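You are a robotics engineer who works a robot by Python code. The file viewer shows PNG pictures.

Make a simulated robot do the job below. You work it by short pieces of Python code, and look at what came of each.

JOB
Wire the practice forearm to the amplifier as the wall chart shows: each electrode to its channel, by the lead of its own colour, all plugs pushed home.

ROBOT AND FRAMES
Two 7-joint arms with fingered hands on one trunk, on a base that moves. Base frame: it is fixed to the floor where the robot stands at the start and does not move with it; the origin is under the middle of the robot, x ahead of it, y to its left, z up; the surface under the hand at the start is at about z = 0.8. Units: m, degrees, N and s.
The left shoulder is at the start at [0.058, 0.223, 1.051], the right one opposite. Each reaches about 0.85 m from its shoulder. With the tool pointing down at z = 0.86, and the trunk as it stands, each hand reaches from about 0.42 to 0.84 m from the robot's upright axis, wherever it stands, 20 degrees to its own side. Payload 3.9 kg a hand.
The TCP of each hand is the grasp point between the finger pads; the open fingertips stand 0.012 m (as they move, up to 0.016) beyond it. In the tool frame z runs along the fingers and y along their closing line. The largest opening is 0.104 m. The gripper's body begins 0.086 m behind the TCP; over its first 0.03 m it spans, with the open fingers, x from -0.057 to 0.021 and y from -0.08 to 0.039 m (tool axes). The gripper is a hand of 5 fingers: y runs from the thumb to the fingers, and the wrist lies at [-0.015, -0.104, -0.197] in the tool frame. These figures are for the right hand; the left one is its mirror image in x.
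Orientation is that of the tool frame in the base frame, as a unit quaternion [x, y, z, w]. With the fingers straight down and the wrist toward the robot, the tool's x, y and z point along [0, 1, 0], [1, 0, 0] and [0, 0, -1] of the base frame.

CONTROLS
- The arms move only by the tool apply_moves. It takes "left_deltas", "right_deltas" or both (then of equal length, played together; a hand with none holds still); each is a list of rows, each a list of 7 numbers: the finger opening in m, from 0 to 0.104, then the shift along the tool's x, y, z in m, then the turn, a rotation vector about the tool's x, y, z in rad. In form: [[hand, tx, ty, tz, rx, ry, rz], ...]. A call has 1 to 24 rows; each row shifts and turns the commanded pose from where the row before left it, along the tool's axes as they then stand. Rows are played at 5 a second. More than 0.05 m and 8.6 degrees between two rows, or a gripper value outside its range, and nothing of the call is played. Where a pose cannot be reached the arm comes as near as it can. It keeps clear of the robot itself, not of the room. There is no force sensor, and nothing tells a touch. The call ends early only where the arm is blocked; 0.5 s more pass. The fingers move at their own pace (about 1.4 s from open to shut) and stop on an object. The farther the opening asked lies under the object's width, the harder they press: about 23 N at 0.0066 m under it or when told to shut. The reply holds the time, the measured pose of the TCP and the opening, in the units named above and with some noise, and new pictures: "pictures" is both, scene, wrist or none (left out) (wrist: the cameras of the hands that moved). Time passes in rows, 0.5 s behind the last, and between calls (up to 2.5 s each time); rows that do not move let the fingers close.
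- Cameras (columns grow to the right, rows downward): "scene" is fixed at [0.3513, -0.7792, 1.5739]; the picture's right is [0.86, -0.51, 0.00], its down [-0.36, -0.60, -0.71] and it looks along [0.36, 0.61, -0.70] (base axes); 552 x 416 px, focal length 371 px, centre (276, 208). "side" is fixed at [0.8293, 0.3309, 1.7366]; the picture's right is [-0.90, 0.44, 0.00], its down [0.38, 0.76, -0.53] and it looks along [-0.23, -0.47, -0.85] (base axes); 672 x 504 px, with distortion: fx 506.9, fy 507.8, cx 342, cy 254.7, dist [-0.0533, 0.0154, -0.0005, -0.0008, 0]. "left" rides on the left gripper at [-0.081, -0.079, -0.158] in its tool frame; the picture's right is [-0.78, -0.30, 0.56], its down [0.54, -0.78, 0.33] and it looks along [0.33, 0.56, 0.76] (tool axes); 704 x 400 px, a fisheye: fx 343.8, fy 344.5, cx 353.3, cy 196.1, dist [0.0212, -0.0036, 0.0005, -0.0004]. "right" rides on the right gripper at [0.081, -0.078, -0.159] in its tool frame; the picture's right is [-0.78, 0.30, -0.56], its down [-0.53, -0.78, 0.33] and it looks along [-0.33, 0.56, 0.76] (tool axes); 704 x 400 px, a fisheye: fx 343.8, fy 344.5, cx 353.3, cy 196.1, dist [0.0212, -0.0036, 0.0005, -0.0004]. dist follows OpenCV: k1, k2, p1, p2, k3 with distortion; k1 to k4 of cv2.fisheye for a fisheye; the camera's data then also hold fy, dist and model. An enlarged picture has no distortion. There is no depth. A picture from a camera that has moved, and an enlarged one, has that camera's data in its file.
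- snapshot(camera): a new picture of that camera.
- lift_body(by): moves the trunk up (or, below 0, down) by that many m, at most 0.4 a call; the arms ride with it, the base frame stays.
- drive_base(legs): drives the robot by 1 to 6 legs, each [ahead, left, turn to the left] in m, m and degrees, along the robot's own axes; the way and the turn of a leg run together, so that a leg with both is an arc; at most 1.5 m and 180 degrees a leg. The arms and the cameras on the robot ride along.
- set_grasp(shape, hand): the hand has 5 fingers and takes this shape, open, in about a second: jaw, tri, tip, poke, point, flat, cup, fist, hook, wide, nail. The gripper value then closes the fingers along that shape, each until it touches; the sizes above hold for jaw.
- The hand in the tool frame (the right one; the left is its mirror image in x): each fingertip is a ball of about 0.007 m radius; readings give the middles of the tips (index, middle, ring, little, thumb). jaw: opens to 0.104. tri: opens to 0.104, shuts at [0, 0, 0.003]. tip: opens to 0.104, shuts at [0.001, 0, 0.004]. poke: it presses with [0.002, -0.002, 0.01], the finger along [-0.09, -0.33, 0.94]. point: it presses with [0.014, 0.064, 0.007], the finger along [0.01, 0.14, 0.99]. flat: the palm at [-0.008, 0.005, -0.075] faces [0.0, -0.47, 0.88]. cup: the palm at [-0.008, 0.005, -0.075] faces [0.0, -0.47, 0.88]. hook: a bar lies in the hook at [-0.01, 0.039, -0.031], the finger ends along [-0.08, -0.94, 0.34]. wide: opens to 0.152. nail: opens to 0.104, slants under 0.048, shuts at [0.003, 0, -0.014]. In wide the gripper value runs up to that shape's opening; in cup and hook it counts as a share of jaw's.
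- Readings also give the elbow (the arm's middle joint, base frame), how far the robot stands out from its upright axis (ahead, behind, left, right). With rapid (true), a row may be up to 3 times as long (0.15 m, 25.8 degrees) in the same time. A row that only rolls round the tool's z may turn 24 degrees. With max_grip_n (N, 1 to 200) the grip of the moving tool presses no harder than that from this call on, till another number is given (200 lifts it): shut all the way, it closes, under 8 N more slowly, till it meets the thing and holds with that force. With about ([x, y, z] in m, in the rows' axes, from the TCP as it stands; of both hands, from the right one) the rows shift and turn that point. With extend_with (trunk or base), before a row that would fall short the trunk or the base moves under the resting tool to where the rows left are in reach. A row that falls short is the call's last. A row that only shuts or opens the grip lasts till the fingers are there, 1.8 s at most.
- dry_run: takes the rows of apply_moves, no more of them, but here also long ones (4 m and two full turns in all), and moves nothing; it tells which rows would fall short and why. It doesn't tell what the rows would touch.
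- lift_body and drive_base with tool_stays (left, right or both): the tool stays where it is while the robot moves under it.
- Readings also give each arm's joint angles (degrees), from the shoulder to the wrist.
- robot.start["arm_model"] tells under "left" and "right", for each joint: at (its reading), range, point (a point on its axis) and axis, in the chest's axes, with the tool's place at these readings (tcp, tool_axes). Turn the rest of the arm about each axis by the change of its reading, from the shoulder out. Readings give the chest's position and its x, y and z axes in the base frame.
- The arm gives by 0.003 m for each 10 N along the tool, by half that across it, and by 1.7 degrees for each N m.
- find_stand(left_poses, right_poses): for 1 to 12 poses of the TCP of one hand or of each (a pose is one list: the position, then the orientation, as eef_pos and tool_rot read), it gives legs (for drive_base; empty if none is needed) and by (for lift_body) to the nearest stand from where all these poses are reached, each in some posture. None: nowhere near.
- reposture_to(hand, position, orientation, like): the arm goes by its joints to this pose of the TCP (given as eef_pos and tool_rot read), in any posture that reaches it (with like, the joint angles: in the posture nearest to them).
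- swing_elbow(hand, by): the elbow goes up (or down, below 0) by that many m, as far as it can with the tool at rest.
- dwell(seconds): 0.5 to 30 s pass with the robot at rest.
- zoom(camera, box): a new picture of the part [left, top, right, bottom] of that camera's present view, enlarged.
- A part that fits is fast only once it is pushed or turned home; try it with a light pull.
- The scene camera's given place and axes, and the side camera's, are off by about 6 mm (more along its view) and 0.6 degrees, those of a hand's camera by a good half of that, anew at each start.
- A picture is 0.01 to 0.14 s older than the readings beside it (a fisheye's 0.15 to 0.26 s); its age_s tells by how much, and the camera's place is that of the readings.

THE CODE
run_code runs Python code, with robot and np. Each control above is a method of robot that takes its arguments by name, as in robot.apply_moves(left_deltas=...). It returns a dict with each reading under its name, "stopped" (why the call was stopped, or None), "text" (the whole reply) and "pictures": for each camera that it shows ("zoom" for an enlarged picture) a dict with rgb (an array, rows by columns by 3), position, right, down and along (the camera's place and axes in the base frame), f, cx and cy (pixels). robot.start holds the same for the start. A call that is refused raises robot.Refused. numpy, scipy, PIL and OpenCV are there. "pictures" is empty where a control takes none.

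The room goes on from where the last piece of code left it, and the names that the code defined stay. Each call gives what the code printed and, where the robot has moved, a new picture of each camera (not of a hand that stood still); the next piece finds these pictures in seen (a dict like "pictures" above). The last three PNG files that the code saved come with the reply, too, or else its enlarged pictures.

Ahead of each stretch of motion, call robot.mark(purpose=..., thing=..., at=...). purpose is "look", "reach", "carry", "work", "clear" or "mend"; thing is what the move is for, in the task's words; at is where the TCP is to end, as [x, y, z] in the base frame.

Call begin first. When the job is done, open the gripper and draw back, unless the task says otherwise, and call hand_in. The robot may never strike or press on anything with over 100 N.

Request:
begin()

```text
The code runs in /workdir/runs/start0.
time: 0.0
left_eef_pos: [0.5792, 0.1774, 1.1846]
left_tool_rot: [0.707, 0.707, 0.0, 0.0]
left_finger_gap: 0.1037
left_shape: jaw
left_fingertips: [[-0.0058, 0.0578, 0.0033], [0.0112, 0.0586, 0.0039], [0.0286, 0.0604, 0.0], [0.043, 0.0566, -0.0194], [-0.0003, -0.0593, 0.0009]]
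left_joint angles: [114.5, 22.6, -44.8, 72.9, 56.7, -115.4, 34.3]
left_elbow: [0.3529, 0.3339, 1.1456]
right_eef_pos: [0.492, -0.2665, 1.1401]
right_tool_rot: [0.707, 0.707, -0.001, -0.001]
right_finger_gap: 0.1038
right_shape: jaw
right_fingertips: [[0.0061, 0.0578, 0.0032], [-0.0107, 0.0587, 0.0046], [-0.0278, 0.0585, 0.0], [-0.0429, 0.0571, -0.0186], [0.0, -0.0587, 0.0011]]
right_joint angles: [110.8, 46.6, -47.0, 99.0, -105.1, 115.1, -137.7]
right_elbow: [0.2879, -0.4549, 1.1111]
trunk travel left (down, up): [-0.175, 0.216]
robot x, y, heading: [0.0013, 0.0041, -0.1]
stands out: [0.654, 0.423, 0.415, 0.532]
chest position: [0.0201, -0.0005, 1.0554]
chest axes: [[0.9856, 0.0001, -0.1689], [0.0, 1.0, 0.0006], [0.1689, -0.0006, 0.9856]]
at 0 s; pictures: scene, right, left, side
```

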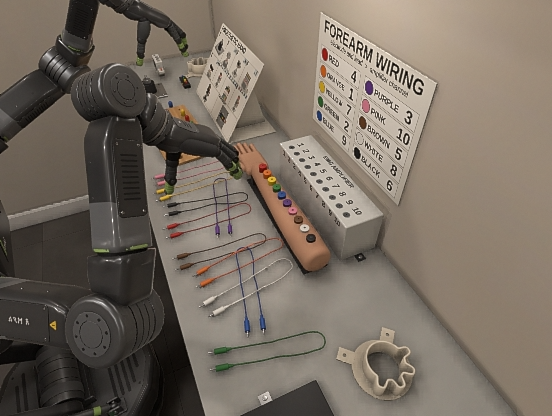

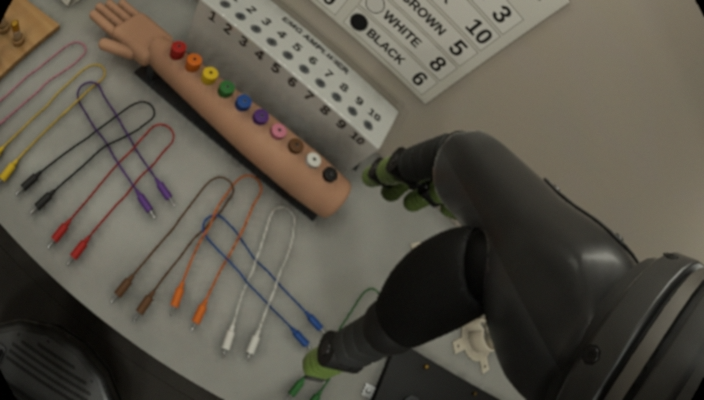

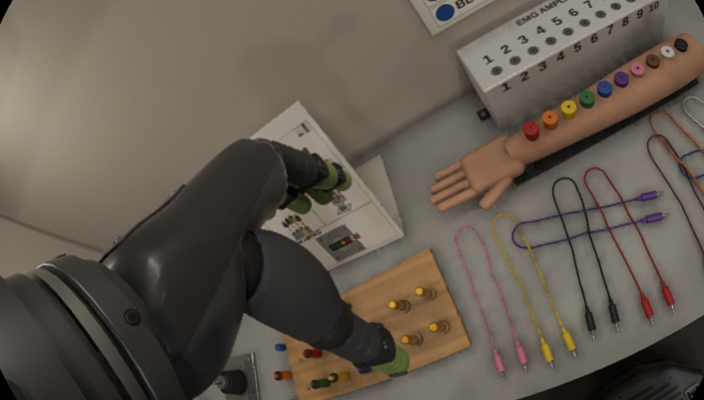

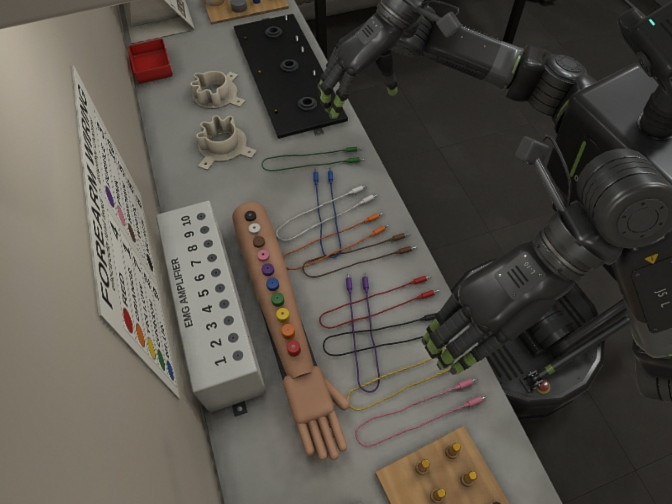

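```python
from PIL import Image
import cv2
print(robot.start.keys())
print(robot.start['arm_model'])
def save(p,name):
    Image.fromarray(p['rgb']).save(name)
z=robot.zoom(camera='scene',box=[300,0,450,210]);print(z['text']);save(z['pictures']['zoom'],'a.png')
z=robot.zoom(camera='scene',box=[230,125,400,275]);save(z['pictures']['zoom'],'b.png')
z=robot.zoom(camera='side',box=[150,180,330,420]);save(z['pictures']['zoom'],'c.png')
print({k:v for k,v in z['pictures']['zoom'].items() if k!='rgb'}, z['pictures']['zoom']['rgb'].shape)
```

```text
dict_keys(['stopped', 'text', 'time', 'left_eef_pos', 'left_tool_rot', 'left_finger_gap', 'left_shape', 'left_fingertips', 'left_joint angles', 'left_elbow', 'right_eef_pos', 'right_tool_rot', 'right_finger_gap', 'right_shape', 'right_fingertips', 'right_joint angles', 'right_elbow', 'trunk travel left (down, up)', 'robot x, y, heading', 'stands out', 'chest position', 'chest axes', 'pictures', 'arm_model'])
{'left': {'at': [114.48, 22.58, -44.77, 72.93, 56.69, -115.37, 34.28], 'range': [[-66.0, 170.0], [-23.0, 147.0], [-147.0, 147.0], [2.0, 144.0], [-164.0, 164.0], [-115.0, 115.0], [-172.0, 172.0]], 'point': [[0.0374, 0.1542, 0.0002], [0.0374, 0.2237, 0.0002], [0.1199, 0.2614, 0.038], [0.3114, 0.3365, 0.1413], [0.347, 0.2985, 0.2253], [0.3879, 0.1939, 0.3975], [0.428, 0.1939, 0.3599]], 'axis': [[-0.0001, -1.0, 0.0006], [-0.4165, 0.0006, 0.9091], [-0.8394, -0.3842, -0.3844], [0.5412, -0.6558, -0.5264], [-0.1987, 0.5085, -0.8378], [-0.3857, -0.8265, -0.4101], [-0.7289, 0.0005, 0.6846]], 'slides': [False, False, False, False, False, False, False], 'tcp': [0.5243, 0.1788, 0.2209], 'tool_axes': [[0.0002, 1.0, -0.0006], [0.9854, -0.0001, 0.1702], [0.1702, -0.0006, -0.9854]]}, 'right': {'at': [110.81, 46.63, -47.01, 98.96, -105.09, 115.08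, -137.72], 'range': [[-66.0, 170.0], [-23.0, 147.0], [-147.0, 147.0], [2.0, 144.0], [-164.0, 164.0], [-115.0, 115.0], [-172.0, 172.0]], 'point': [[0.0374, -0.1529, 0.0004], [0.0374, -0.2224, 0.0005], [0.1004, -0.2938, 0.0246], [0.2525, -0.4505, 0.0975], [0.2805, -0.4042, 0.1803], [0.3114, -0.2788, 0.3403], [0.3514, -0.2788, 0.3026]], 'axis': [[-0.0001, -1.0, 0.0006], [0.3574, -0.0006, -0.9339], [0.6413, -0.7268, 0.2459], [-0.7244, -0.4678, 0.5063], [0.15, 0.6099, 0.7782], [-0.4611, 0.7394, -0.4906], [0.7286, -0.0002, -0.685]], 'slides': [False, False, False, False, False, False, False], 'tcp': [0.4477, -0.2639, 0.1636], 'tool_axes': [[-0.0003, 1.0, -0.0006], [0.9855, 0.0004, 0.1696], [0.1696, -0.0005, -0.9855]]}}
1.98 times; it has an f, cx and cy of its own
{'position': array([0.8293, 0.3309, 1.7366]), 'right': array([-0.8965,  0.443 ,  0.    ]), 'down': array([ 0.3767,  0.7623, -0.5263]), 'along': array([-0.2332, -0.4718, -0.8503]), 'f': 1057.8, 'cx': 551.2, 'cy': 156.6, 'age_s': 0.031} (506, 672, 3)
at 0 s; pictures: a.png, b.png, c.png
```

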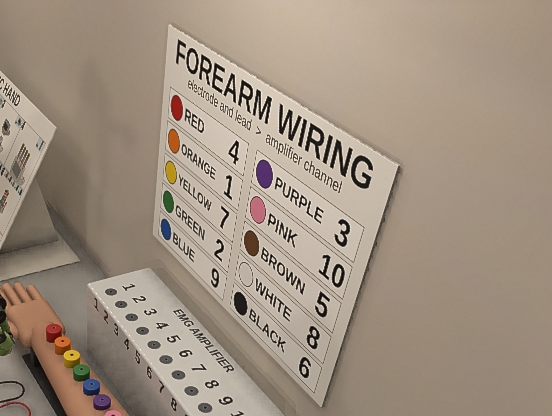

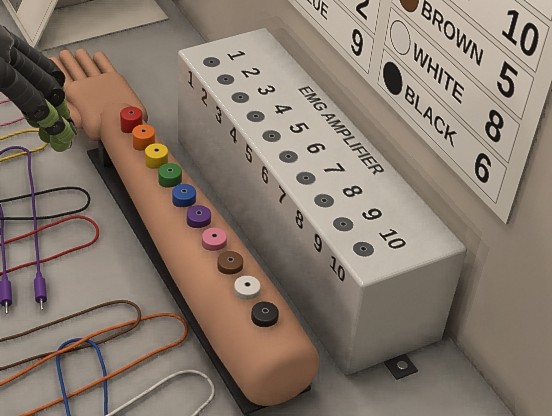

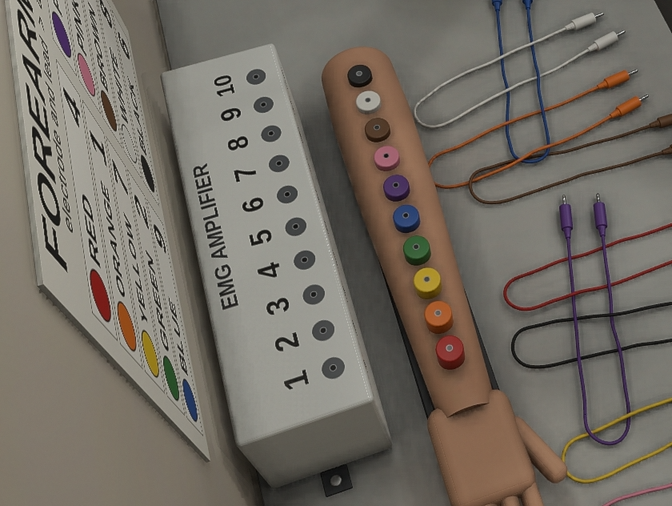

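```python
Z={}
def zm(cam,box,name=None):
    z=robot.zoom(camera=cam,box=box)['pictures']['zoom']
    if name: 
        Z[name]=z; save(z,name+'.png')
    return z
zm('side',[270,130,440,290],'s1')
zm('side',[310,260,500,450],'s2')
zm('side',[330,170,430,260],'s3')
```

```text
at 0 s; pictures: s1.png, s2.png, s3.png
```

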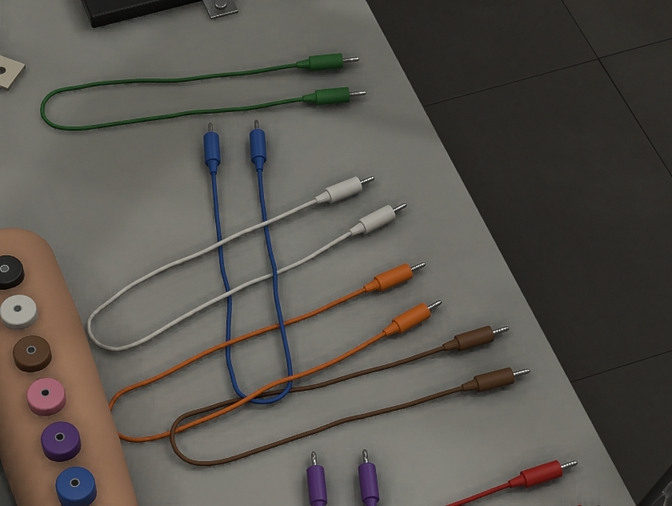

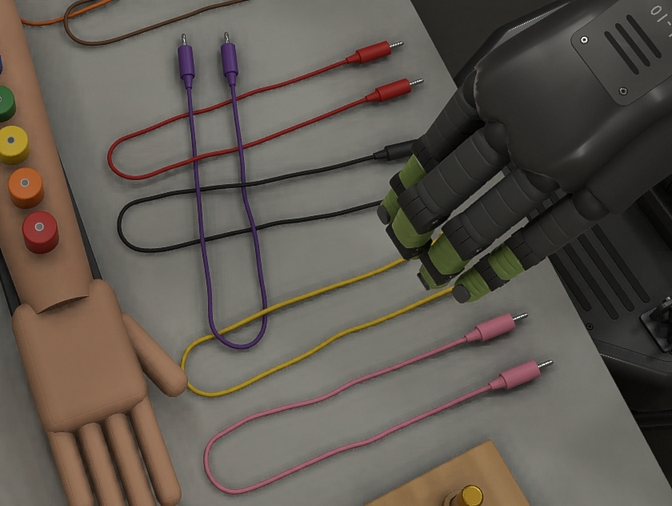

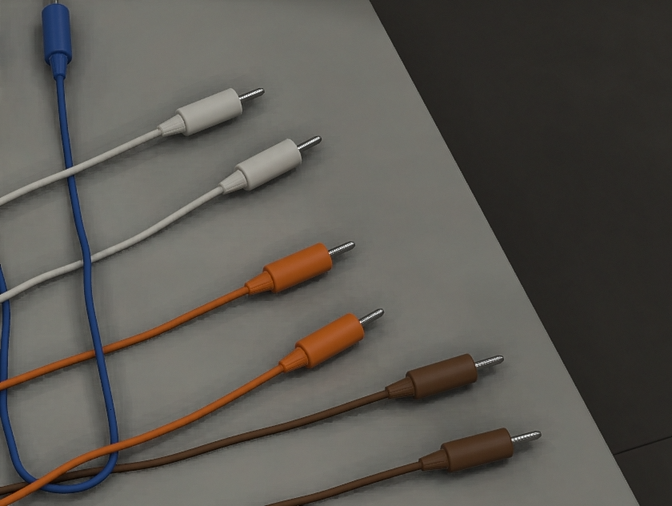

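```python
zm('scene',[140,150,260,250],'c1')
zm('scene',[165,225,305,340],'c2')
zm('scene',[195,300,335,390],'c3')
```

```text
at 0 s; pictures: c1.png, c2.png, c3.png
```

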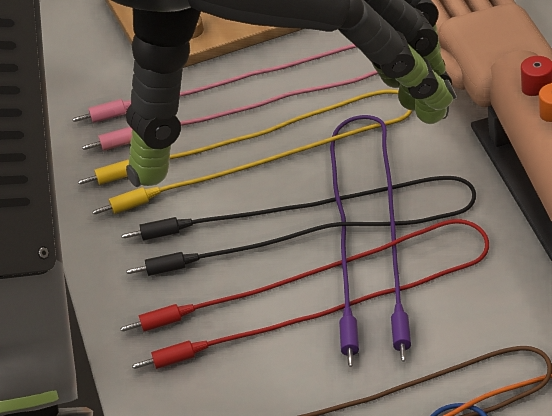

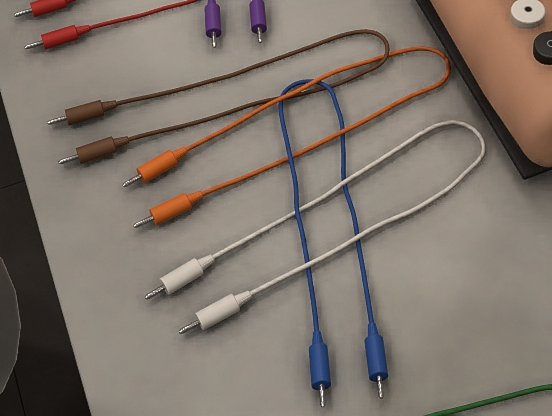

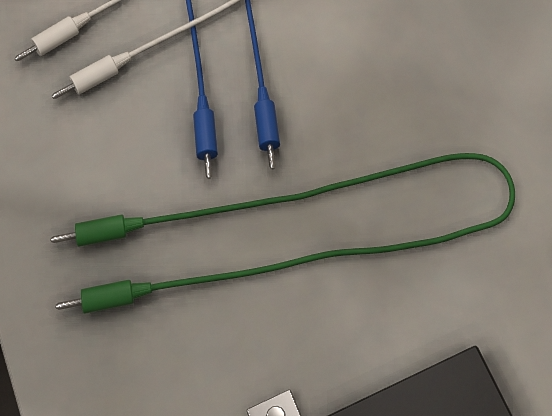

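```python
for k,p in robot.start['pictures'].items():
    print(k,{a:b for a,b in p.items() if a!='rgb'})
zm('side',[180,195,310,285],'sA')
zm('side',[200,275,330,372],'sB')
zm('scene',[245,140,345,215],'cA')
zm('scene',[270,180,370,255],'cB')
for k in ['sA','sB','cA','cB']: print(k,{a:b for a,b in Z[k].items() if a!='rgb'},Z[k]['rgb'].shape)
```

```text
scene {'position': array([ 0.3513, -0.7792,  1.5739]), 'right': array([ 0.8601, -0.5101,  0.    ]), 'down': array([-0.3576, -0.6029, -0.7132]), 'along': array([ 0.3638,  0.6134, -0.701 ]), 'f': 371.4, 'cx': 276.0, 'cy': 208.0, 'age_s': 0.055}
right {'position': array([ 0.4147, -0.1823,  1.2999]), 'right': array([ 0.2973, -0.7769,  0.5551]), 'down': array([-0.7773, -0.5346, -0.3319]), 'along': array([ 0.5546, -0.3327, -0.7628]), 'f': 343.8, 'cx': 353.3, 'cy': 196.1, 'fy': 344.5, 'dist': array([ 0.0212, -0.0036,  0.0005, -0.0004]), 'model': 'fisheye', 'age_s': 0.23}
left {'position': array([0.4976, 0.0965, 1.3426]), 'right': array([-0.2977, -0.7748, -0.5577]), 'down': array([-0.7759,  0.5369, -0.3316]), 'along': array([ 0.5563,  0.334 , -0.7609]), 'f': 343.8, 'cx': 353.3, 'cy': 196.1, 'fy': 344.5, 'dist': array([ 0.0212, -0.0036,  0.0005, -0.0004]), 'model': 'fisheye', 'age_s': 0.203}
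side {'position': array([0.8293, 0.3309, 1.7366]), 'right': array([-0.8965,  0.443 ,  0.    ]), 'down': array([ 0.3767,  0.7623, -0.5263]), 'along': array([-0.2332, -0.4718, -0.8503]), 'f': 506.9, 'cx': 342.0, 'cy': 254.7, 'fy': 507.8, 'dist': array([-0.0533,  0.0154, -0.0005, -0.0008,  0.    ]), 'model': 'radial', 'age_s': 0.031}
sA {'position': array([0.8293, 0.3309, 1.7366]), 'right': array([-0.8965,  0.443 ,  0.    ]), 'down': array([ 0.3767,  0.7623, -0.5263]), 'along': array([-0.2332, -0.4718, -0.8503]), 'f': 2604.5, 'cx': 836.3, 'cy': 328.5, 'age_s': 0.031} (506, 672, 3)
sB {'position': array([0.8293, 0.3309, 1.7366]), 'right': array([-0.8965,  0.443 ,  0.    ]), 'down': array([ 0.3767,  0.7623, -0.5263]), 'along': array([-0.2332, -0.4718, -0.8503]), 'f': 2601.1, 'cx': 733.3, 'cy': -101.9, 'age_s': 0.031} (506, 672, 3)
cA {'position': array([ 0.3513, -0.7792,  1.5739]), 'right': array([ 0.8601, -0.5101,  0.    ]), 'down': array([-0.3576, -0.6029, -0.7132]), 'along': array([ 0.3638,  0.6134, -0.701 ]), 'f': 2050.0, 'cx': 171.1, 'cy': 376.4, 'age_s': 0.055} (416, 552, 3)
cB {'position': array([ 0.3513, -0.7792,  1.5739]), 'right': array([ 0.8601, -0.5101,  0.    ]), 'down': array([-0.3576, -0.6029, -0.7132]), 'along': array([ 0.3638,  0.6134, -0.701 ]), 'f': 2050.0, 'cx': 33.1, 'cy': 155.6, 'age_s': 0.055} (416, 552, 3)
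at 0 s; pictures: sB.png, cA.png, cB.png
```

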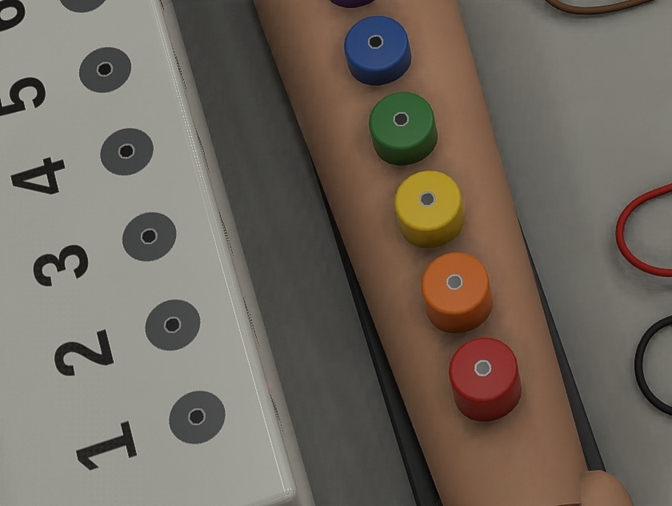

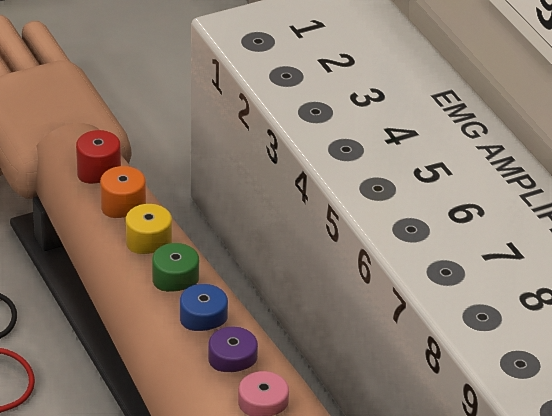

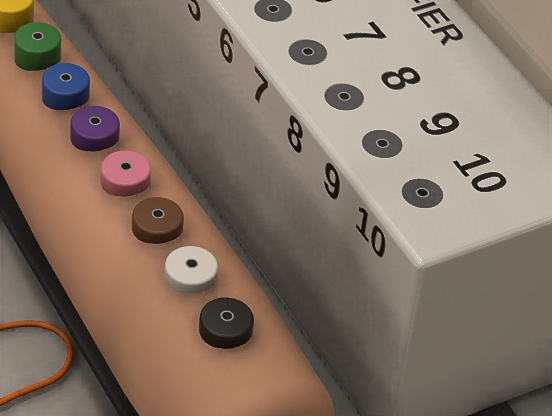

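View /workdir/runs/start0/sA.png

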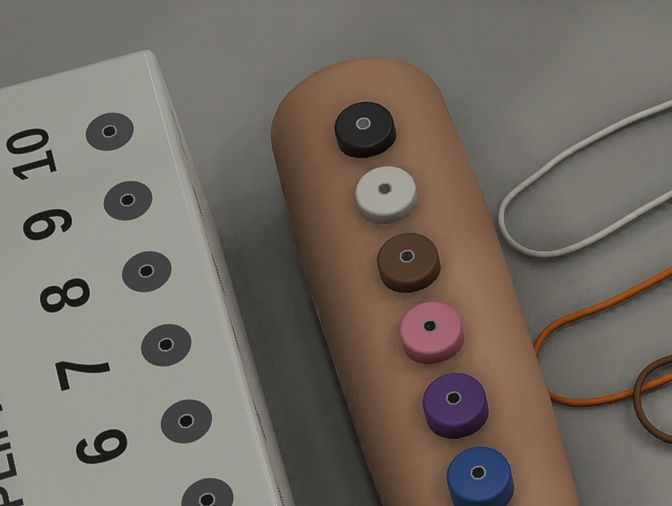

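```python
from scipy.spatial.transform import Rotation as Rot
from scipy.optimize import least_squares
np.set_printoptions(precision=4,suppress=True,linewidth=160)
def camR(p):
    R=np.array([p['right'],p['down'],p['along']],float).T
    u,s,vt=np.linalg.svd(R); return u@vt
def unproj(p,uv):
    u,v=uv; f=p['f']; fy=p.get('fy',f)
    K=np.array([[f,0,p['cx']],[0,fy,p['cy']],[0,0,1.]])
    m=p.get('model')
    pt=np.array([[[u,v]]],float)
    if m=='fisheye': x=cv2.fisheye.undistortPoints(pt,K,np.array(p['dist'],float))[0,0]
    elif m=='radial': x=cv2.undistortPoints(pt,K,np.array(p['dist'],float))[0,0]
    else: x=np.array([(u-p['cx'])/f,(v-p['cy'])/fy])
    d=np.array([x[0],x[1],1.]); return d/np.linalg.norm(d)
def ray(p,uv): return np.array(p['position'],float),camR(p)@unproj(p,uv)
def tri(rays):
    A=np.zeros((3,3));b=np.zeros(3)
    for o,d in rays:
        M=np.eye(3)-np.outer(d,d);A+=M;b+=M@o
    X=np.linalg.solve(A,b)
    return X,[np.linalg.norm(np.cross(X-o,d)) for o,d in rays]
def onz(r,z):
    o,d=r; return o+d*(z-o[2])/d[2]
cols=['red','orange','yellow','green','blue','purple','pink','brown','white','black']
obs={}
def add(n,k,uv): obs.setdefault(n,[]).append((k,uv))
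for n,uv in zip(cols[:5],[(483,368),(454.5,282),(427,199),(401,119),(375.5,42)]): add(n,'sB',uv)
for n,uv in zip(cols[4:],[(478,472.5),(453.5,398),(430,326),(406.5,256.5),(385,188.5),(363,123.5)]): add(n,'sA',uv)
for n,uv in zip(range(1,6),[(197,416.5),(172.5,324.5),(148.5,236),(126.5,151),(104.5,69)]): add(n,'sB',uv)
for n,uv in zip(range(6,11),[(186,421),(166,344.5),(146.5,271),(127.5,200),(109.5,131)]): add(n,'sA',uv)
for n,uv in zip(cols[:7],[(98,142),(123,178.5),(148.5,217),(175.5,257),(203.5,298),(233,341.5),(263.5,387)]): add(n,'cA',uv)
for n,uv in zip(cols[3:],[(37.5,36),(65.5,77),(95,120.5),(125.5,166),(158,213.5),(191.5,263.5),(227,315.5)]): add(n,'cB',uv)
for n,uv in zip(range(1,10),[(258,41),(286,76),(315.5,112),(346,149.5),(377.5,188.5),(411,229.5),(445.5,272.5),(482,317),(520,364)]): add(n,'cA',uv)
for n,uv in zip(range(6,11),[(273,8.5),(307.5,51.5),(344,96),(382.5,143.5),(422.5,193)]): add(n,'cB',uv)
S0={}
for n,o in obs.items():
    X,e=tri([ray(Z[k],uv) for k,uv in o]); S0[n]=X; print(n,X,np.array(e))
# plugs: tip and rear of body
pl={'greenA':[('s1',(358,60)),('c3',(56,305))],'greenB':[('s1',(366,93)),('c3',(51,239))],
'whiteA':[('s1',(373,178)),('c2',(179,333))],'whiteB':[('s1',(406,205)),('c2',(146,298))],
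'orA':[('s1',(425,264)),('c2',(134,226))],'orB':[('s1',(441,301)),('c2',(123,186))],
'brA':[('s1',(508,328)),('c2',(59,162))],'brB':[('s1',(529,371)),('c2',(48,123))],
'redA':[('s2',(402,42)),('c1',(133,366))],'redB':[('s2',(423,81)),('c1',(121,329))],
'pinkA':[('s2',(526,315)),('c1',(82,149))],'pinkB':[('s2',(552,363)),('c1',(73,120))],
'blA':[('s1',(211,124)),('c2',(381,398))],'blB':[('s1',(256,121)),('c2',(323,406))],
'puA':[('s2',(184,34)),('c1',(404,361))],'puB':[('s2',(227,32)),('c1',(351,367))]}
for n,o in pl.items():
    X,e=tri([ray(Z[k],uv) for k,uv in o]); print(n,X,np.array(e))
```

```text
red [ 0.761  -0.0069  0.8916] [0.0024 0.0024]
orange [ 0.7572 -0.0406  0.8916] [0.0024 0.0024]
yellow [ 0.7533 -0.0744  0.8913] [0.0022 0.0022]
green [ 0.75   -0.1085  0.8912] [0.0029 0.0014 0.0015]
blue [ 0.7456 -0.1418  0.8912] [0.0021 0.0021 0.0021 0.0021]
purple [ 0.7424 -0.1758  0.8911] [0.0028 0.0014 0.0014]
pink [ 0.7384 -0.2095  0.8909] [0.0027 0.0013 0.0013]
brown [ 0.7342 -0.243   0.8906] [0.0019 0.0019]
white [ 0.73   -0.2769  0.8906] [0.0019 0.0019]
black [ 0.7264 -0.3107  0.8905] [0.0018 0.0018]
1 [ 0.8542 -0.0177  0.9299] [0.0026 0.0026]
2 [ 0.8504 -0.0516  0.9296] [0.0025 0.0025]
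3 [ 0.8466 -0.0854  0.9295] [0.0024 0.0024]
4 [ 0.8427 -0.1191  0.9293] [0.0024 0.0024]
5 [ 0.8388 -0.1528  0.9294] [0.0023 0.0023]
6 [ 0.8358 -0.1868  0.9293] [0.0031 0.0015 0.0016]
7 [ 0.8317 -0.2206  0.9292] [0.003  0.0015 0.0015]
8 [ 0.8279 -0.2543  0.9292] [0.003  0.0015 0.0015]
9 [ 0.8241 -0.2882  0.929 ] [0.0029 0.0013 0.0015]
10 [ 0.8196 -0.3219  0.9286] [0.0021 0.0021]
greenA [ 0.3917 -0.4421  0.8042] [0.0003 0.0003]
greenB [ 0.4029 -0.4083  0.8048] [0.0008 0.0008]
whiteA [ 0.4369 -0.3313  0.8041] [0.0004 0.0004]
whiteB [ 0.4279 -0.2976  0.8046] [0.0011 0.0011]
orA [ 0.4416 -0.2434  0.8054] [0.0011 0.0011]
orB [ 0.4472 -0.2095  0.8058] [0.0011 0.0011]
brA [ 0.4164 -0.1681  0.8062] [0.001 0.001]
brB [ 0.4213 -0.131   0.8056] [0.001 0.001]
redA [ 0.4307 -0.0547  0.8073] [0.0009 0.0009]
redB [ 0.4343 -0.0179  0.8063] [0.0012 0.0012]
pinkA [0.4684 0.1746 0.8066] [0.0009 0.0009]
pinkB [0.4724 0.2111 0.8071] [0.0014 0.0014]
blA [ 0.5243 -0.4337  0.8042] [0.0013 0.0013]
blB [ 0.4919 -0.4206  0.8047] [0.0009 0.0009]
puA [ 0.5843 -0.1398  0.806 ] [0.0021 0.0021]
puB [ 0.5523 -0.1263  0.8055] [0.0021 0.0021]
at 0 s; pictures: none, as the robot has not moved
```

```python
zm('left',[480,270,690,390],'l1')
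zm('right',[90,240,300,360],'r1')
zm('side',[400,230,600,380],'hand')
for k in ['l1','r1']: print(k,{a:b for a,b in Z[k].items() if a!='rgb'},Z[k]['rgb'].shape)
print([m for m in dir(robot) if not m.startswith('_')])
```

```text
l1 {'position': array([0.4976, 0.0965, 1.3426]), 'right': array([-0.2977, -0.7748, -0.5577]), 'down': array([-0.7759,  0.5369, -0.3316]), 'along': array([ 0.5563,  0.334 , -0.7609]), 'f': 524.9, 'cx': -205.3, 'cy': 31.0, 'age_s': 0.203} (704, 704, 3)
r1 {'position': array([ 0.4147, -0.1823,  1.2999]), 'right': array([ 0.2973, -0.7769,  0.5551]), 'down': array([-0.7773, -0.5346, -0.3319]), 'along': array([ 0.5546, -0.3327, -0.7628]), 'f': 792.2, 'cx': 828.1, 'cy': 43.4, 'age_s': 0.23} (704, 704, 3)
['Refused', 'start']
at 0 s; pictures: l1.png, r1.png, hand.png
```

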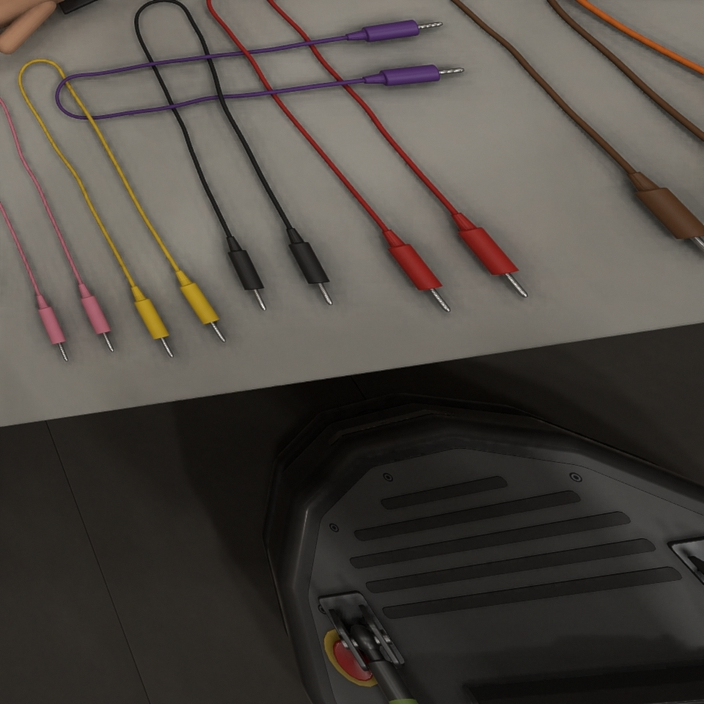

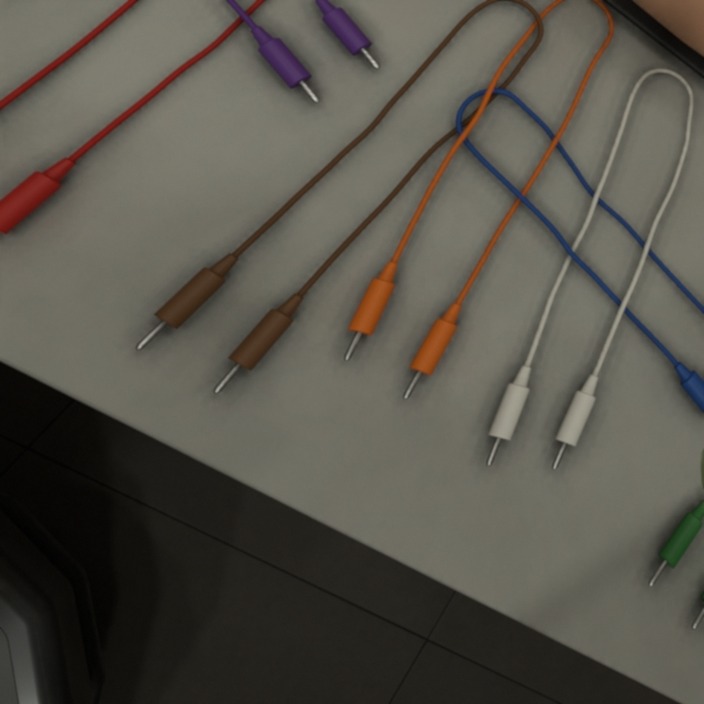

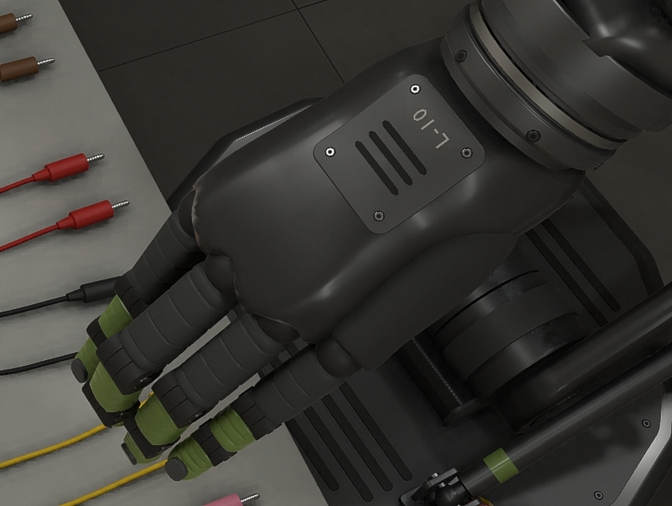

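```python
AM=robot.start['arm_model']
def fk_chest(h,q):
    m=AM[h]; R=np.eye(3); t=np.zeros(3); pts=[]
    for i in range(7):
        a=np.array(m['axis'][i]);a=a/np.linalg.norm(a); p=np.array(m['point'][i])
        pts.append(R@p+t)
        Ri=Rot.from_rotvec(a*np.radians(q[i]-m['at'][i])).as_matrix()
        t=R@(p-Ri@p)+t; R=R@Ri
    return R@np.array(m['tcp'])+t, R@np.array(m['tool_axes']).T, pts
CH0=(np.array(robot.start['chest position']),np.array(robot.start['chest axes']).T)
def fk(h,q,ch=CH0):
    p,R,pts=fk_chest(h,q); return ch[1]@p+ch[0], ch[1]@R, [ch[1]@x+ch[0] for x in pts]
for h in ['left','right']:
    p,R,pts=fk(h,robot.start[h+'_joint angles']); print(p,robot.start[h+'_eef_pos'],pts[3],pts[5], np.linalg.norm(pts[3]-pts[1]),np.linalg.norm(pts[5]-pts[3]))
def ik(h,p,R,q0,ch=CH0,w=1e-4,margin=3):
    rg=np.array(AM[h]['range']); q0=np.clip(np.array(q0,float),rg[:,0]+margin+.1,rg[:,1]-margin-.1)
    def f(q):
        pp,RR,_=fk(h,q,ch)
        return np.r_[pp-p,0.2*Rot.from_matrix(RR@R.T).as_rotvec(),w*np.radians(q-q0)]
    r=least_squares(f,q0,bounds=(rg[:,0]+margin,rg[:,1]-margin),max_nfev=60)
    return r.x,np.linalg.norm(r.fun[:6])
def sg(h): return 1 if h=='right' else -1
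def R_pick(h,az,a):
    # az: azimuth of the pin (deg); a: lean
    p=np.array([np.cos(np.radians(az)),np.sin(np.radians(az)),0]);d=np.array([0,0,-1.]);a=np.radians(a)
    z=np.sin(a)*p+np.cos(a)*d; x=sg(h)*(np.cos(a)*p-np.sin(a)*d); y=np.cross(z,x)
    return np.array([x,y,z]).T
def R_ins(h,az,a):
    # az: azimuth in which the fingers point; pin down
    f=np.array([np.cos(np.radians(az)),np.sin(np.radians(az)),0]);d=np.array([0,0,-1.]);a=np.radians(a)
    z=np.sin(a)*d+np.cos(a)*f; x=sg(h)*(np.cos(a)*d-np.sin(a)*f); y=np.cross(z,x)
    return np.array([x,y,z]).T
def best_ik(h,p,R,ch,n=6,seed=0):
    rs=np.random.RandomState(seed); rg=np.array(AM[h]['range']); out=[]
    for k in range(n):
        q0=robot.start[h+'_joint angles'] if k==0 else rg.mean(1)+(rs.rand(7)-.5)*(rg[:,1]-rg[:,0])*0.7
        q,e=ik(h,p,R,q0,ch); out.append((e,q))
    return out
for dx in [0,0.08]:
  ch=(CH0[0]+[dx,0,0],CH0[1])
  for nm,h,p,R in [('R green pick','right',[0.42,-0.45,.81],R_pick('right',165,30)),('R red pick','right',[0.46,-0.05,.81],R_pick('right',180,30)),('R pink pick','right',[0.5,0.21,.81],R_pick('right',178,30)),
    ('R purple','right',[0.59,-0.11,.81],R_pick('right',250,30)),('L purple','left',[0.59,-0.11,.81],R_pick('left',250,30)),('R blue','right',[0.53,-0.4,.81],R_pick('right',250,30)),('L blue','left',[0.53,-0.4,.81],R_pick('left',250,30)),
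    ('R ch1','right',[0.854,-0.018,.95],R_ins('right',-6,30)),('R ch10','right',[0.82,-0.32,.95],R_ins('right',-6,30)),('L ch3','left',[0.847,-0.085,.95],R_ins('left',-6,30)),('L ch9','left',[0.824,-0.288,.95],R_ins('left',-20,30))]:
    o=best_ik(h,np.array(p),R,ch,n=4)
    print(dx,nm,[(round(e,3),np.round(q).astype(int).tolist()) for e,q in o[:1]+sorted(o[1:],key=lambda t:t[0])[:1]])
```

```text
[0.5741 0.1785 1.1846] [0.5792, 0.1774, 1.1846] [0.3508 0.336  1.1424] [0.4696 0.1934 1.3818] 0.32818057041522664 0.3030205597157748
[ 0.4889 -0.2642  1.1408] [0.492, -0.2665, 1.1401] [ 0.2856 -0.4509  1.1086] [ 0.3844 -0.2792  1.338 ] 0.32818212464191565 0.3031454149987437
0 R green pick [(np.float64(0.212), [37, 56, -1, 100, -84, 112, -169]), (np.float64(0.0), [109, 17, 124, 56, 66, 112, 51])]
0 R red pick [(np.float64(0.113), [74, 31, -62, 103, -90, 81, -169]), (np.float64(0.0), [91, 28, -89, 75, -50, 77, 139])]
0 R pink pick [(np.float64(0.099), [88, -1, -82, 72, -90, 57, -169]), (np.float64(0.011), [92, -20, -90, 21, -49, 76, 136])]
0 R purple [(np.float64(0.369), [80, 18, -58, 92, -84, 112, -169]), (np.float64(0.051), [102, -10, -144, 19, -32, 112, 50])]
0 L purple [(np.float64(0.0), [73, 11, -63, 78, 57, -57, 47]), (np.float64(0.0), [77, 13, -70, 78, -119, 53, -130])]
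0 R blue [(np.float64(0.37), [124, 31, -144, 130, -127, 66, -169]), (np.float64(0.0), [103, 3, 144, 26, 14, 112, 11])]
0 L blue [(np.float64(0.056), [86, -20, -90, 54, 51, -36, 79]), (np.float64(0.056), [86, -20, -90, 54, 51, -36, 79])]
0 R ch1 [(np.float64(0.01), [109, -4, -144, 22, -161, -22, -130]), (np.float64(0.003), [99, -14, 67, 7, 158, 37, 59])]
0 R ch10 [(np.float64(0.0), [113, 28, -139, 31, -161, -41, -149]), (np.float64(0.0), [91, 29, -50, 31, -77, 51, 56])]
0 L ch3 [(np.float64(0.029), [99, -14, -73, 7, 118, -32, -122]), (np.float64(0.029), [99, -14, -86, 7, -48, 31, 57])]
0 L ch9 [(np.float64(0.099), [98, -20, -90, 19, -43, 20, 55]), (np.float64(0.099), [98, -20, -90, 19, -43, 20, 55])]
0.08 R green pick [(np.float64(0.2), [23, 60, 11, 112, -78, 112, -169]), (np.float64(0.0), [116, 16, 125, 78, 55, 103, 36])]
0.08 R red pick [(np.float64(0.083), [63, 29, -51, 112, -90, 91, -169]), (np.float64(0.0), [91, 37, -92, 97, -53, 67, 149])]
0.08 R pink pick [(np.float64(0.065), [84, 0, -79, 80, -90, 61, -169]), (np.float64(0.0), [94, -8, -96, 55, -47, 62, 151])]
0.08 R purple [(np.float64(0.325), [80, 19, -63, 104, -80, 112, -169]), (np.float64(0.006), [107, -8, -144, 35, -27, 112, 58])]
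0.08 L purple [(np.float64(0.0), [61, 12, -54, 98, 43, -70, 54]), (np.float64(0.0), [79, 20, -78, 98, -127, 54, -110])]
0.08 R blue [(np.float64(0.34), [123, 21, -144, 141, -116, 74, -169]), (np.float64(0.002), [86, -20, 79, 67, 62, 112, -24])]
0.08 L blue [(np.float64(0.04), [84, -20, -90, 66, 43, -45, 90]), (np.float64(0.04), [84, -20, -90, 66, 43, -45, 90])]
0.08 R ch1 [(np.float64(0.0), [124, 8, -139, 64, -127, 0, -168]), (np.float64(0.0), [77, 7, -39, 64, -136, 50, 109])]
0.08 R ch10 [(np.float64(0.0), [128, 44, -143, 69, -161, -24, -157]), (np.float64(0.0), [77, 46, -46, 69, -87, 48, 80])]
0.08 L ch3 [(np.float64(0.0), [94, 4, -73, 49, 81, -32, -78]), (np.float64(0.0), [86, 0, -52, 49, -116, 42, 97])]
0.08 L ch9 [(np.float64(0.042), [99, -20, -90, 25, 125, -23, -110]), (np.float64(0.042), [99, -20, -90, 25, -55, 23, 70])]
at 0 s; pictures: none, as the robot has not moved
```

```python
r=robot.snapshot(camera='left'); print(r.keys()); print(r['text'])
for i in range(5):
    r=robot.snapshot(camera='left'); p=r['pictures']['left']; print(p['position'],p['along'])
r=robot.dry_run(right_deltas=[[0.104,0,0,0.01,0,0,0]]); print(r)
zm('side',[285,190,397,274],'x1')
zm('scene',[205,228,297,297],'x2')
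zm('right',[180,180,297,297],'x3')
print({a:b for a,b in Z['x3'].items() if a!='rgb'})
```

```text
dict_keys(['stopped', 'text', 'taken', 'pictures'])
taken
[0.4976 0.0965 1.3426] [ 0.5563  0.334  -0.7609]
[0.4976 0.0965 1.3426] [ 0.5563  0.334  -0.7609]
[0.4976 0.0965 1.3426] [ 0.5563  0.334  -0.7609]
[0.4976 0.0965 1.3426] [ 0.5563  0.334  -0.7609]
[0.4976 0.0965 1.3426] [ 0.5563  0.334  -0.7609]
{'stopped': None, 'text': 'every row is in reach\nright fingertips at the last pose, as now bent (base frame): [[0.549, -0.259, 1.128], [0.55, -0.276, 1.127], [0.55, -0.293, 1.131], [0.548, -0.308, 1.15], [0.432, -0.265, 1.13]]', 'every row is in reach': '', 'right fingertips at the last pose, as now bent (base frame)': [[0.549, -0.259, 1.128], [0.55, -0.276, 1.127], [0.55, -0.293, 1.131], [0.548, -0.308, 1.15], [0.432, -0.265, 1.13]], 'pictures': {}}
{'position': array([ 0.4147, -0.1823,  1.2999]), 'right': array([ 0.2973, -0.7769,  0.5551]), 'down': array([-0.7773, -0.5346, -0.3319]), 'along': array([ 0.5546, -0.3327, -0.7628]), 'f': 1760.6, 'cx': 994.9, 'cy': 107.6, 'age_s': 0.23}
at 0 s; pictures: scene, side, x1.png, x2.png, x3.png
```

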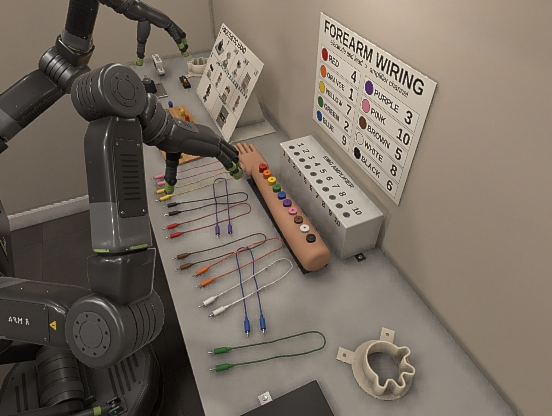

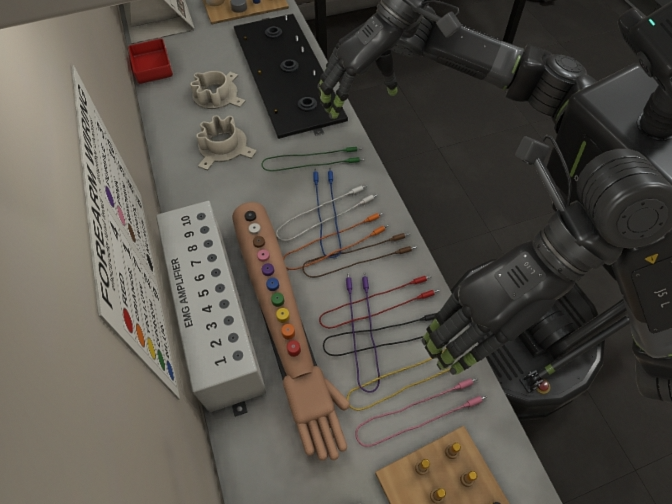

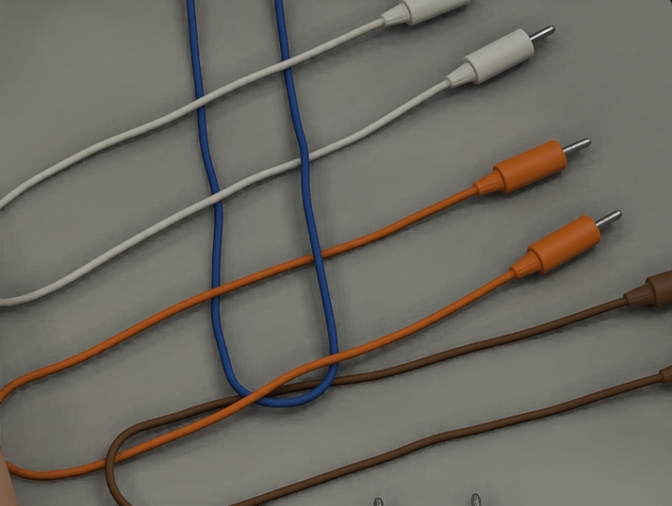

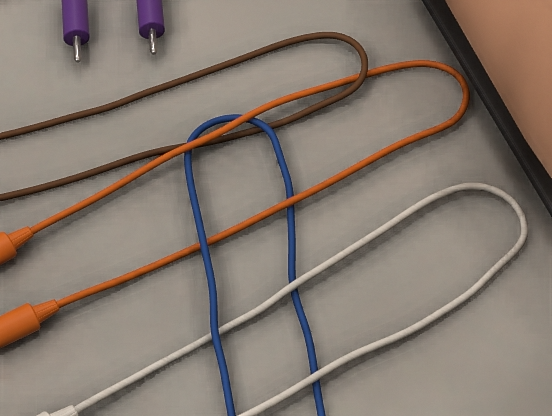

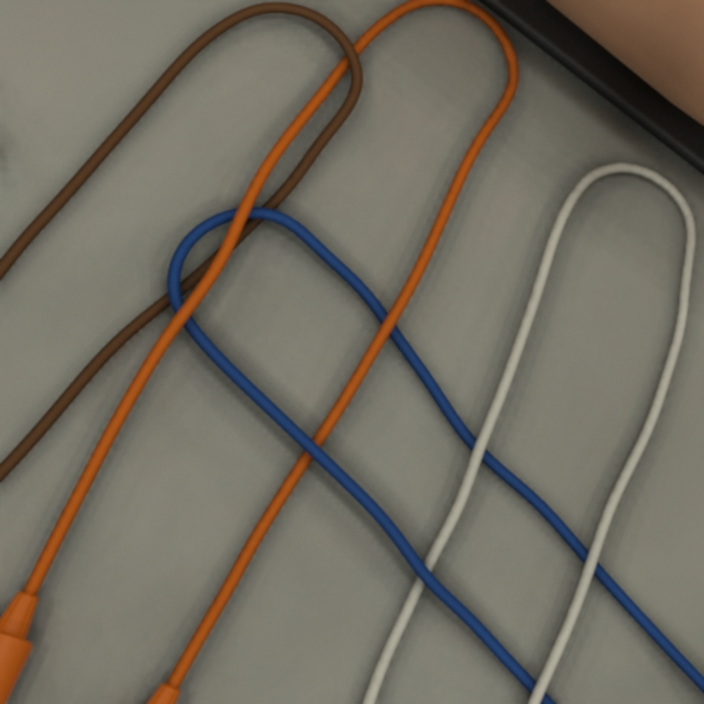

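```python
CAL={c:np.zeros(6) for c in ['scene','side','left','right']}
SZ={'scene':(552,416),'side':(672,504),'left':(704,400),'right':(704,400)}
def cpose(p,cal=None):
    R=camR(p); c=(CAL if cal is None else cal)[p['cam']]
    return np.array(p['position'],float)+R@c[:3], R@Rot.from_rotvec(c[3:]).as_matrix()
def ray(p,uv):
    o,R=cpose(p); return o,R@unproj(p,uv)
def proj(p,X):
    o,R=cpose(p); X=np.asarray(X,float); Y=(X.reshape(-1,3)-o)@R
    f=p['f']; fy=p.get('fy',f); m=p.get('model')
    if m=='fisheye':
        r=np.hypot(Y[:,0],Y[:,1]); th=np.arctan2(r,Y[:,2]); k=p['dist']
        td=th*(1+k[0]*th**2+k[1]*th**4+k[2]*th**6+k[3]*th**8); x=Y[:,:2]*(td/np.maximum(r,1e-12))[:,None]
    else:
        x=Y[:,:2]/Y[:,2:]
        if m=='radial':
            k=p['dist']; r2=(x**2).sum(1); g=1+k[0]*r2+k[1]*r2**2+k[4]*r2**3
            x=np.c_[x[:,0]*g+2*k[2]*x[:,0]*x[:,1]+k[3]*(r2+2*x[:,0]**2), x[:,1]*g+k[2]*(r2+2*x[:,1]**2)+2*k[3]*x[:,0]*x[:,1]]
    uv=x*[f,fy]+[p['cx'],p['cy']]
    return uv.reshape(X.shape[:-1]+(2,))
def snap(cam):
    p=robot.snapshot(camera=cam)['pictures'][cam]; p['cam']=cam; return p
def zm(cam,box,name=None):
    z=robot.zoom(camera=cam,box=[int(round(b)) for b in box])['pictures']['zoom']; z['cam']=cam
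    if name: Z[name]=z; save(z,name+'.png')
    return z
for k in Z: Z[k]['cam']={'s':'side','c':'scene','l':'left','r':'right','h':'side'}.get(k[0])
Z['x1']['cam']='side';Z['x2']['cam']='scene';Z['x3']['cam']='right'
def zat(cam,X,mag=6,name=None,full=None):
    p=full or snap(cam); u,v=proj(p,X); W,H=SZ[cam]
    w=W/mag; h=w if cam in('left','right') else H/mag
    l=np.clip(u-w/2,0,W-w); t=np.clip(v-h/2,0,H-h)
    return zm(cam,[l,t,l+w,t+h],name)
def rectify(p,C,e1,e2,half,res):
    g=np.arange(-half,half+res/2,res); A,B=np.meshgrid(g,g)
    X=np.asarray(C)+A[...,None]*np.asarray(e1)+B[...,None]*np.asarray(e2)
    uv=proj(p,X).astype(np.float32)
    return cv2.remap(p['rgb'],uv[...,0]-PO,uv[...,1]-PO,cv2.INTER_CUBIC),g
PO=0.5
def find_hole(p,C,search=0.008,rad=0.0055):
    res=0.0001
    im,g=rectify(p,C,[1,0,0],[0,1,0],search+rad+0.001,res)
    G=cv2.GaussianBlur(im.astype(np.float32),(0,0),1.5)
    gx=cv2.Sobel(G,cv2.CV_32F,1,0,ksize=3);gy=cv2.Sobel(G,cv2.CV_32F,0,1,ksize=3)
    a=(gx*gx-gy*gy).sum(2); b=(2*gx*gy).sum(2); m=np.sqrt(np.hypot(a,b))+1e-6; a/=m;b/=m
    n=int(0.004/res); k=np.arange(-n,n+1)*res; KX,KY=np.meshgrid(k,k); r=np.hypot(KX,KY)+1e-9
    w=np.exp(-((r-0.0026)/0.0006)**2)
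    sc=cv2.filter2D(a,-1,(w*(KX**2-KY**2)/r**2).astype(np.float32))+cv2.filter2D(b,-1,(w*2*KX*KY/r**2).astype(np.float32))
    A,B=np.meshgrid(g,g); sc=sc/w.sum(); sc[np.hypot(A,B)>search]=-1e9
    j,i=np.unravel_index(sc.argmax(),sc.shape)
    X=np.asarray(C)+[g[i],g[j],0]
    return X,proj(p,X),float(sc.max()),im,(i,j)
OBS=[]
def collect(cam,ids,S,search=0.008,mag=6,tag=0):
    full=snap(cam); out=[];tiles=[]; z=None
    for n in ids:
        u,v=proj(full,S[n]); W,H=SZ[cam]
        if not(8<u<W-8 and 8<v<H-8): continue
        if z is not None:
            uv=proj(z,S[n]); hh,ww=z['rgb'].shape[:2]
        if z is None or not(50<uv[0]<ww-50 and 50<uv[1]<hh-50): z=zat(cam,S[n],mag,full=full)
        X,uv,sc,im,ij=find_hole(z,S[n],search)
        out.append(dict(cam=cam,id=n,o=np.array(z['position']),R=camR(z),d=unproj(z,uv),sc=sc,X=X,tag=tag))
        im=im.copy(); cv2.drawMarker(im,(int(ij[0]),int(ij[1])),(255,0,0),cv2.MARKER_CROSS,14,1); t=cv2.resize(im,(100,100)); cv2.putText(t,str(n)[:3]+' %d'%sc,(0,10),0,0.35,(0,255,255),1); tiles.append(t)
    return out,tiles
def sheet(tiles,n=10):
    t=list(tiles)+[np.zeros_like(tiles[0])]*(-len(tiles)%n)
    return np.vstack([np.hstack(t[i:i+n]) for i in range(0,len(t),n)])
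ids=cols+list(range(1,11)); T=[];O0={}
for cam in ['scene','side','left','right']:
    o,t=collect(cam,ids,S0,search=0.011); O0[cam]=o; T.append(sheet(t))
    print(cam,np.round(np.median([x['X']-S0[x['id']] for x in o],0)*1000,1))
Image.fromarray(np.vstack(T)).save('sheet.png')
```

```text
scene [ 2.1 -0.5  0. ]
side [-2.2  1.3  0. ]
left [-2.1  1.7  0. ]
right [-2.1 -0.7  0. ]
at 0 s; pictures: sheet.png
```

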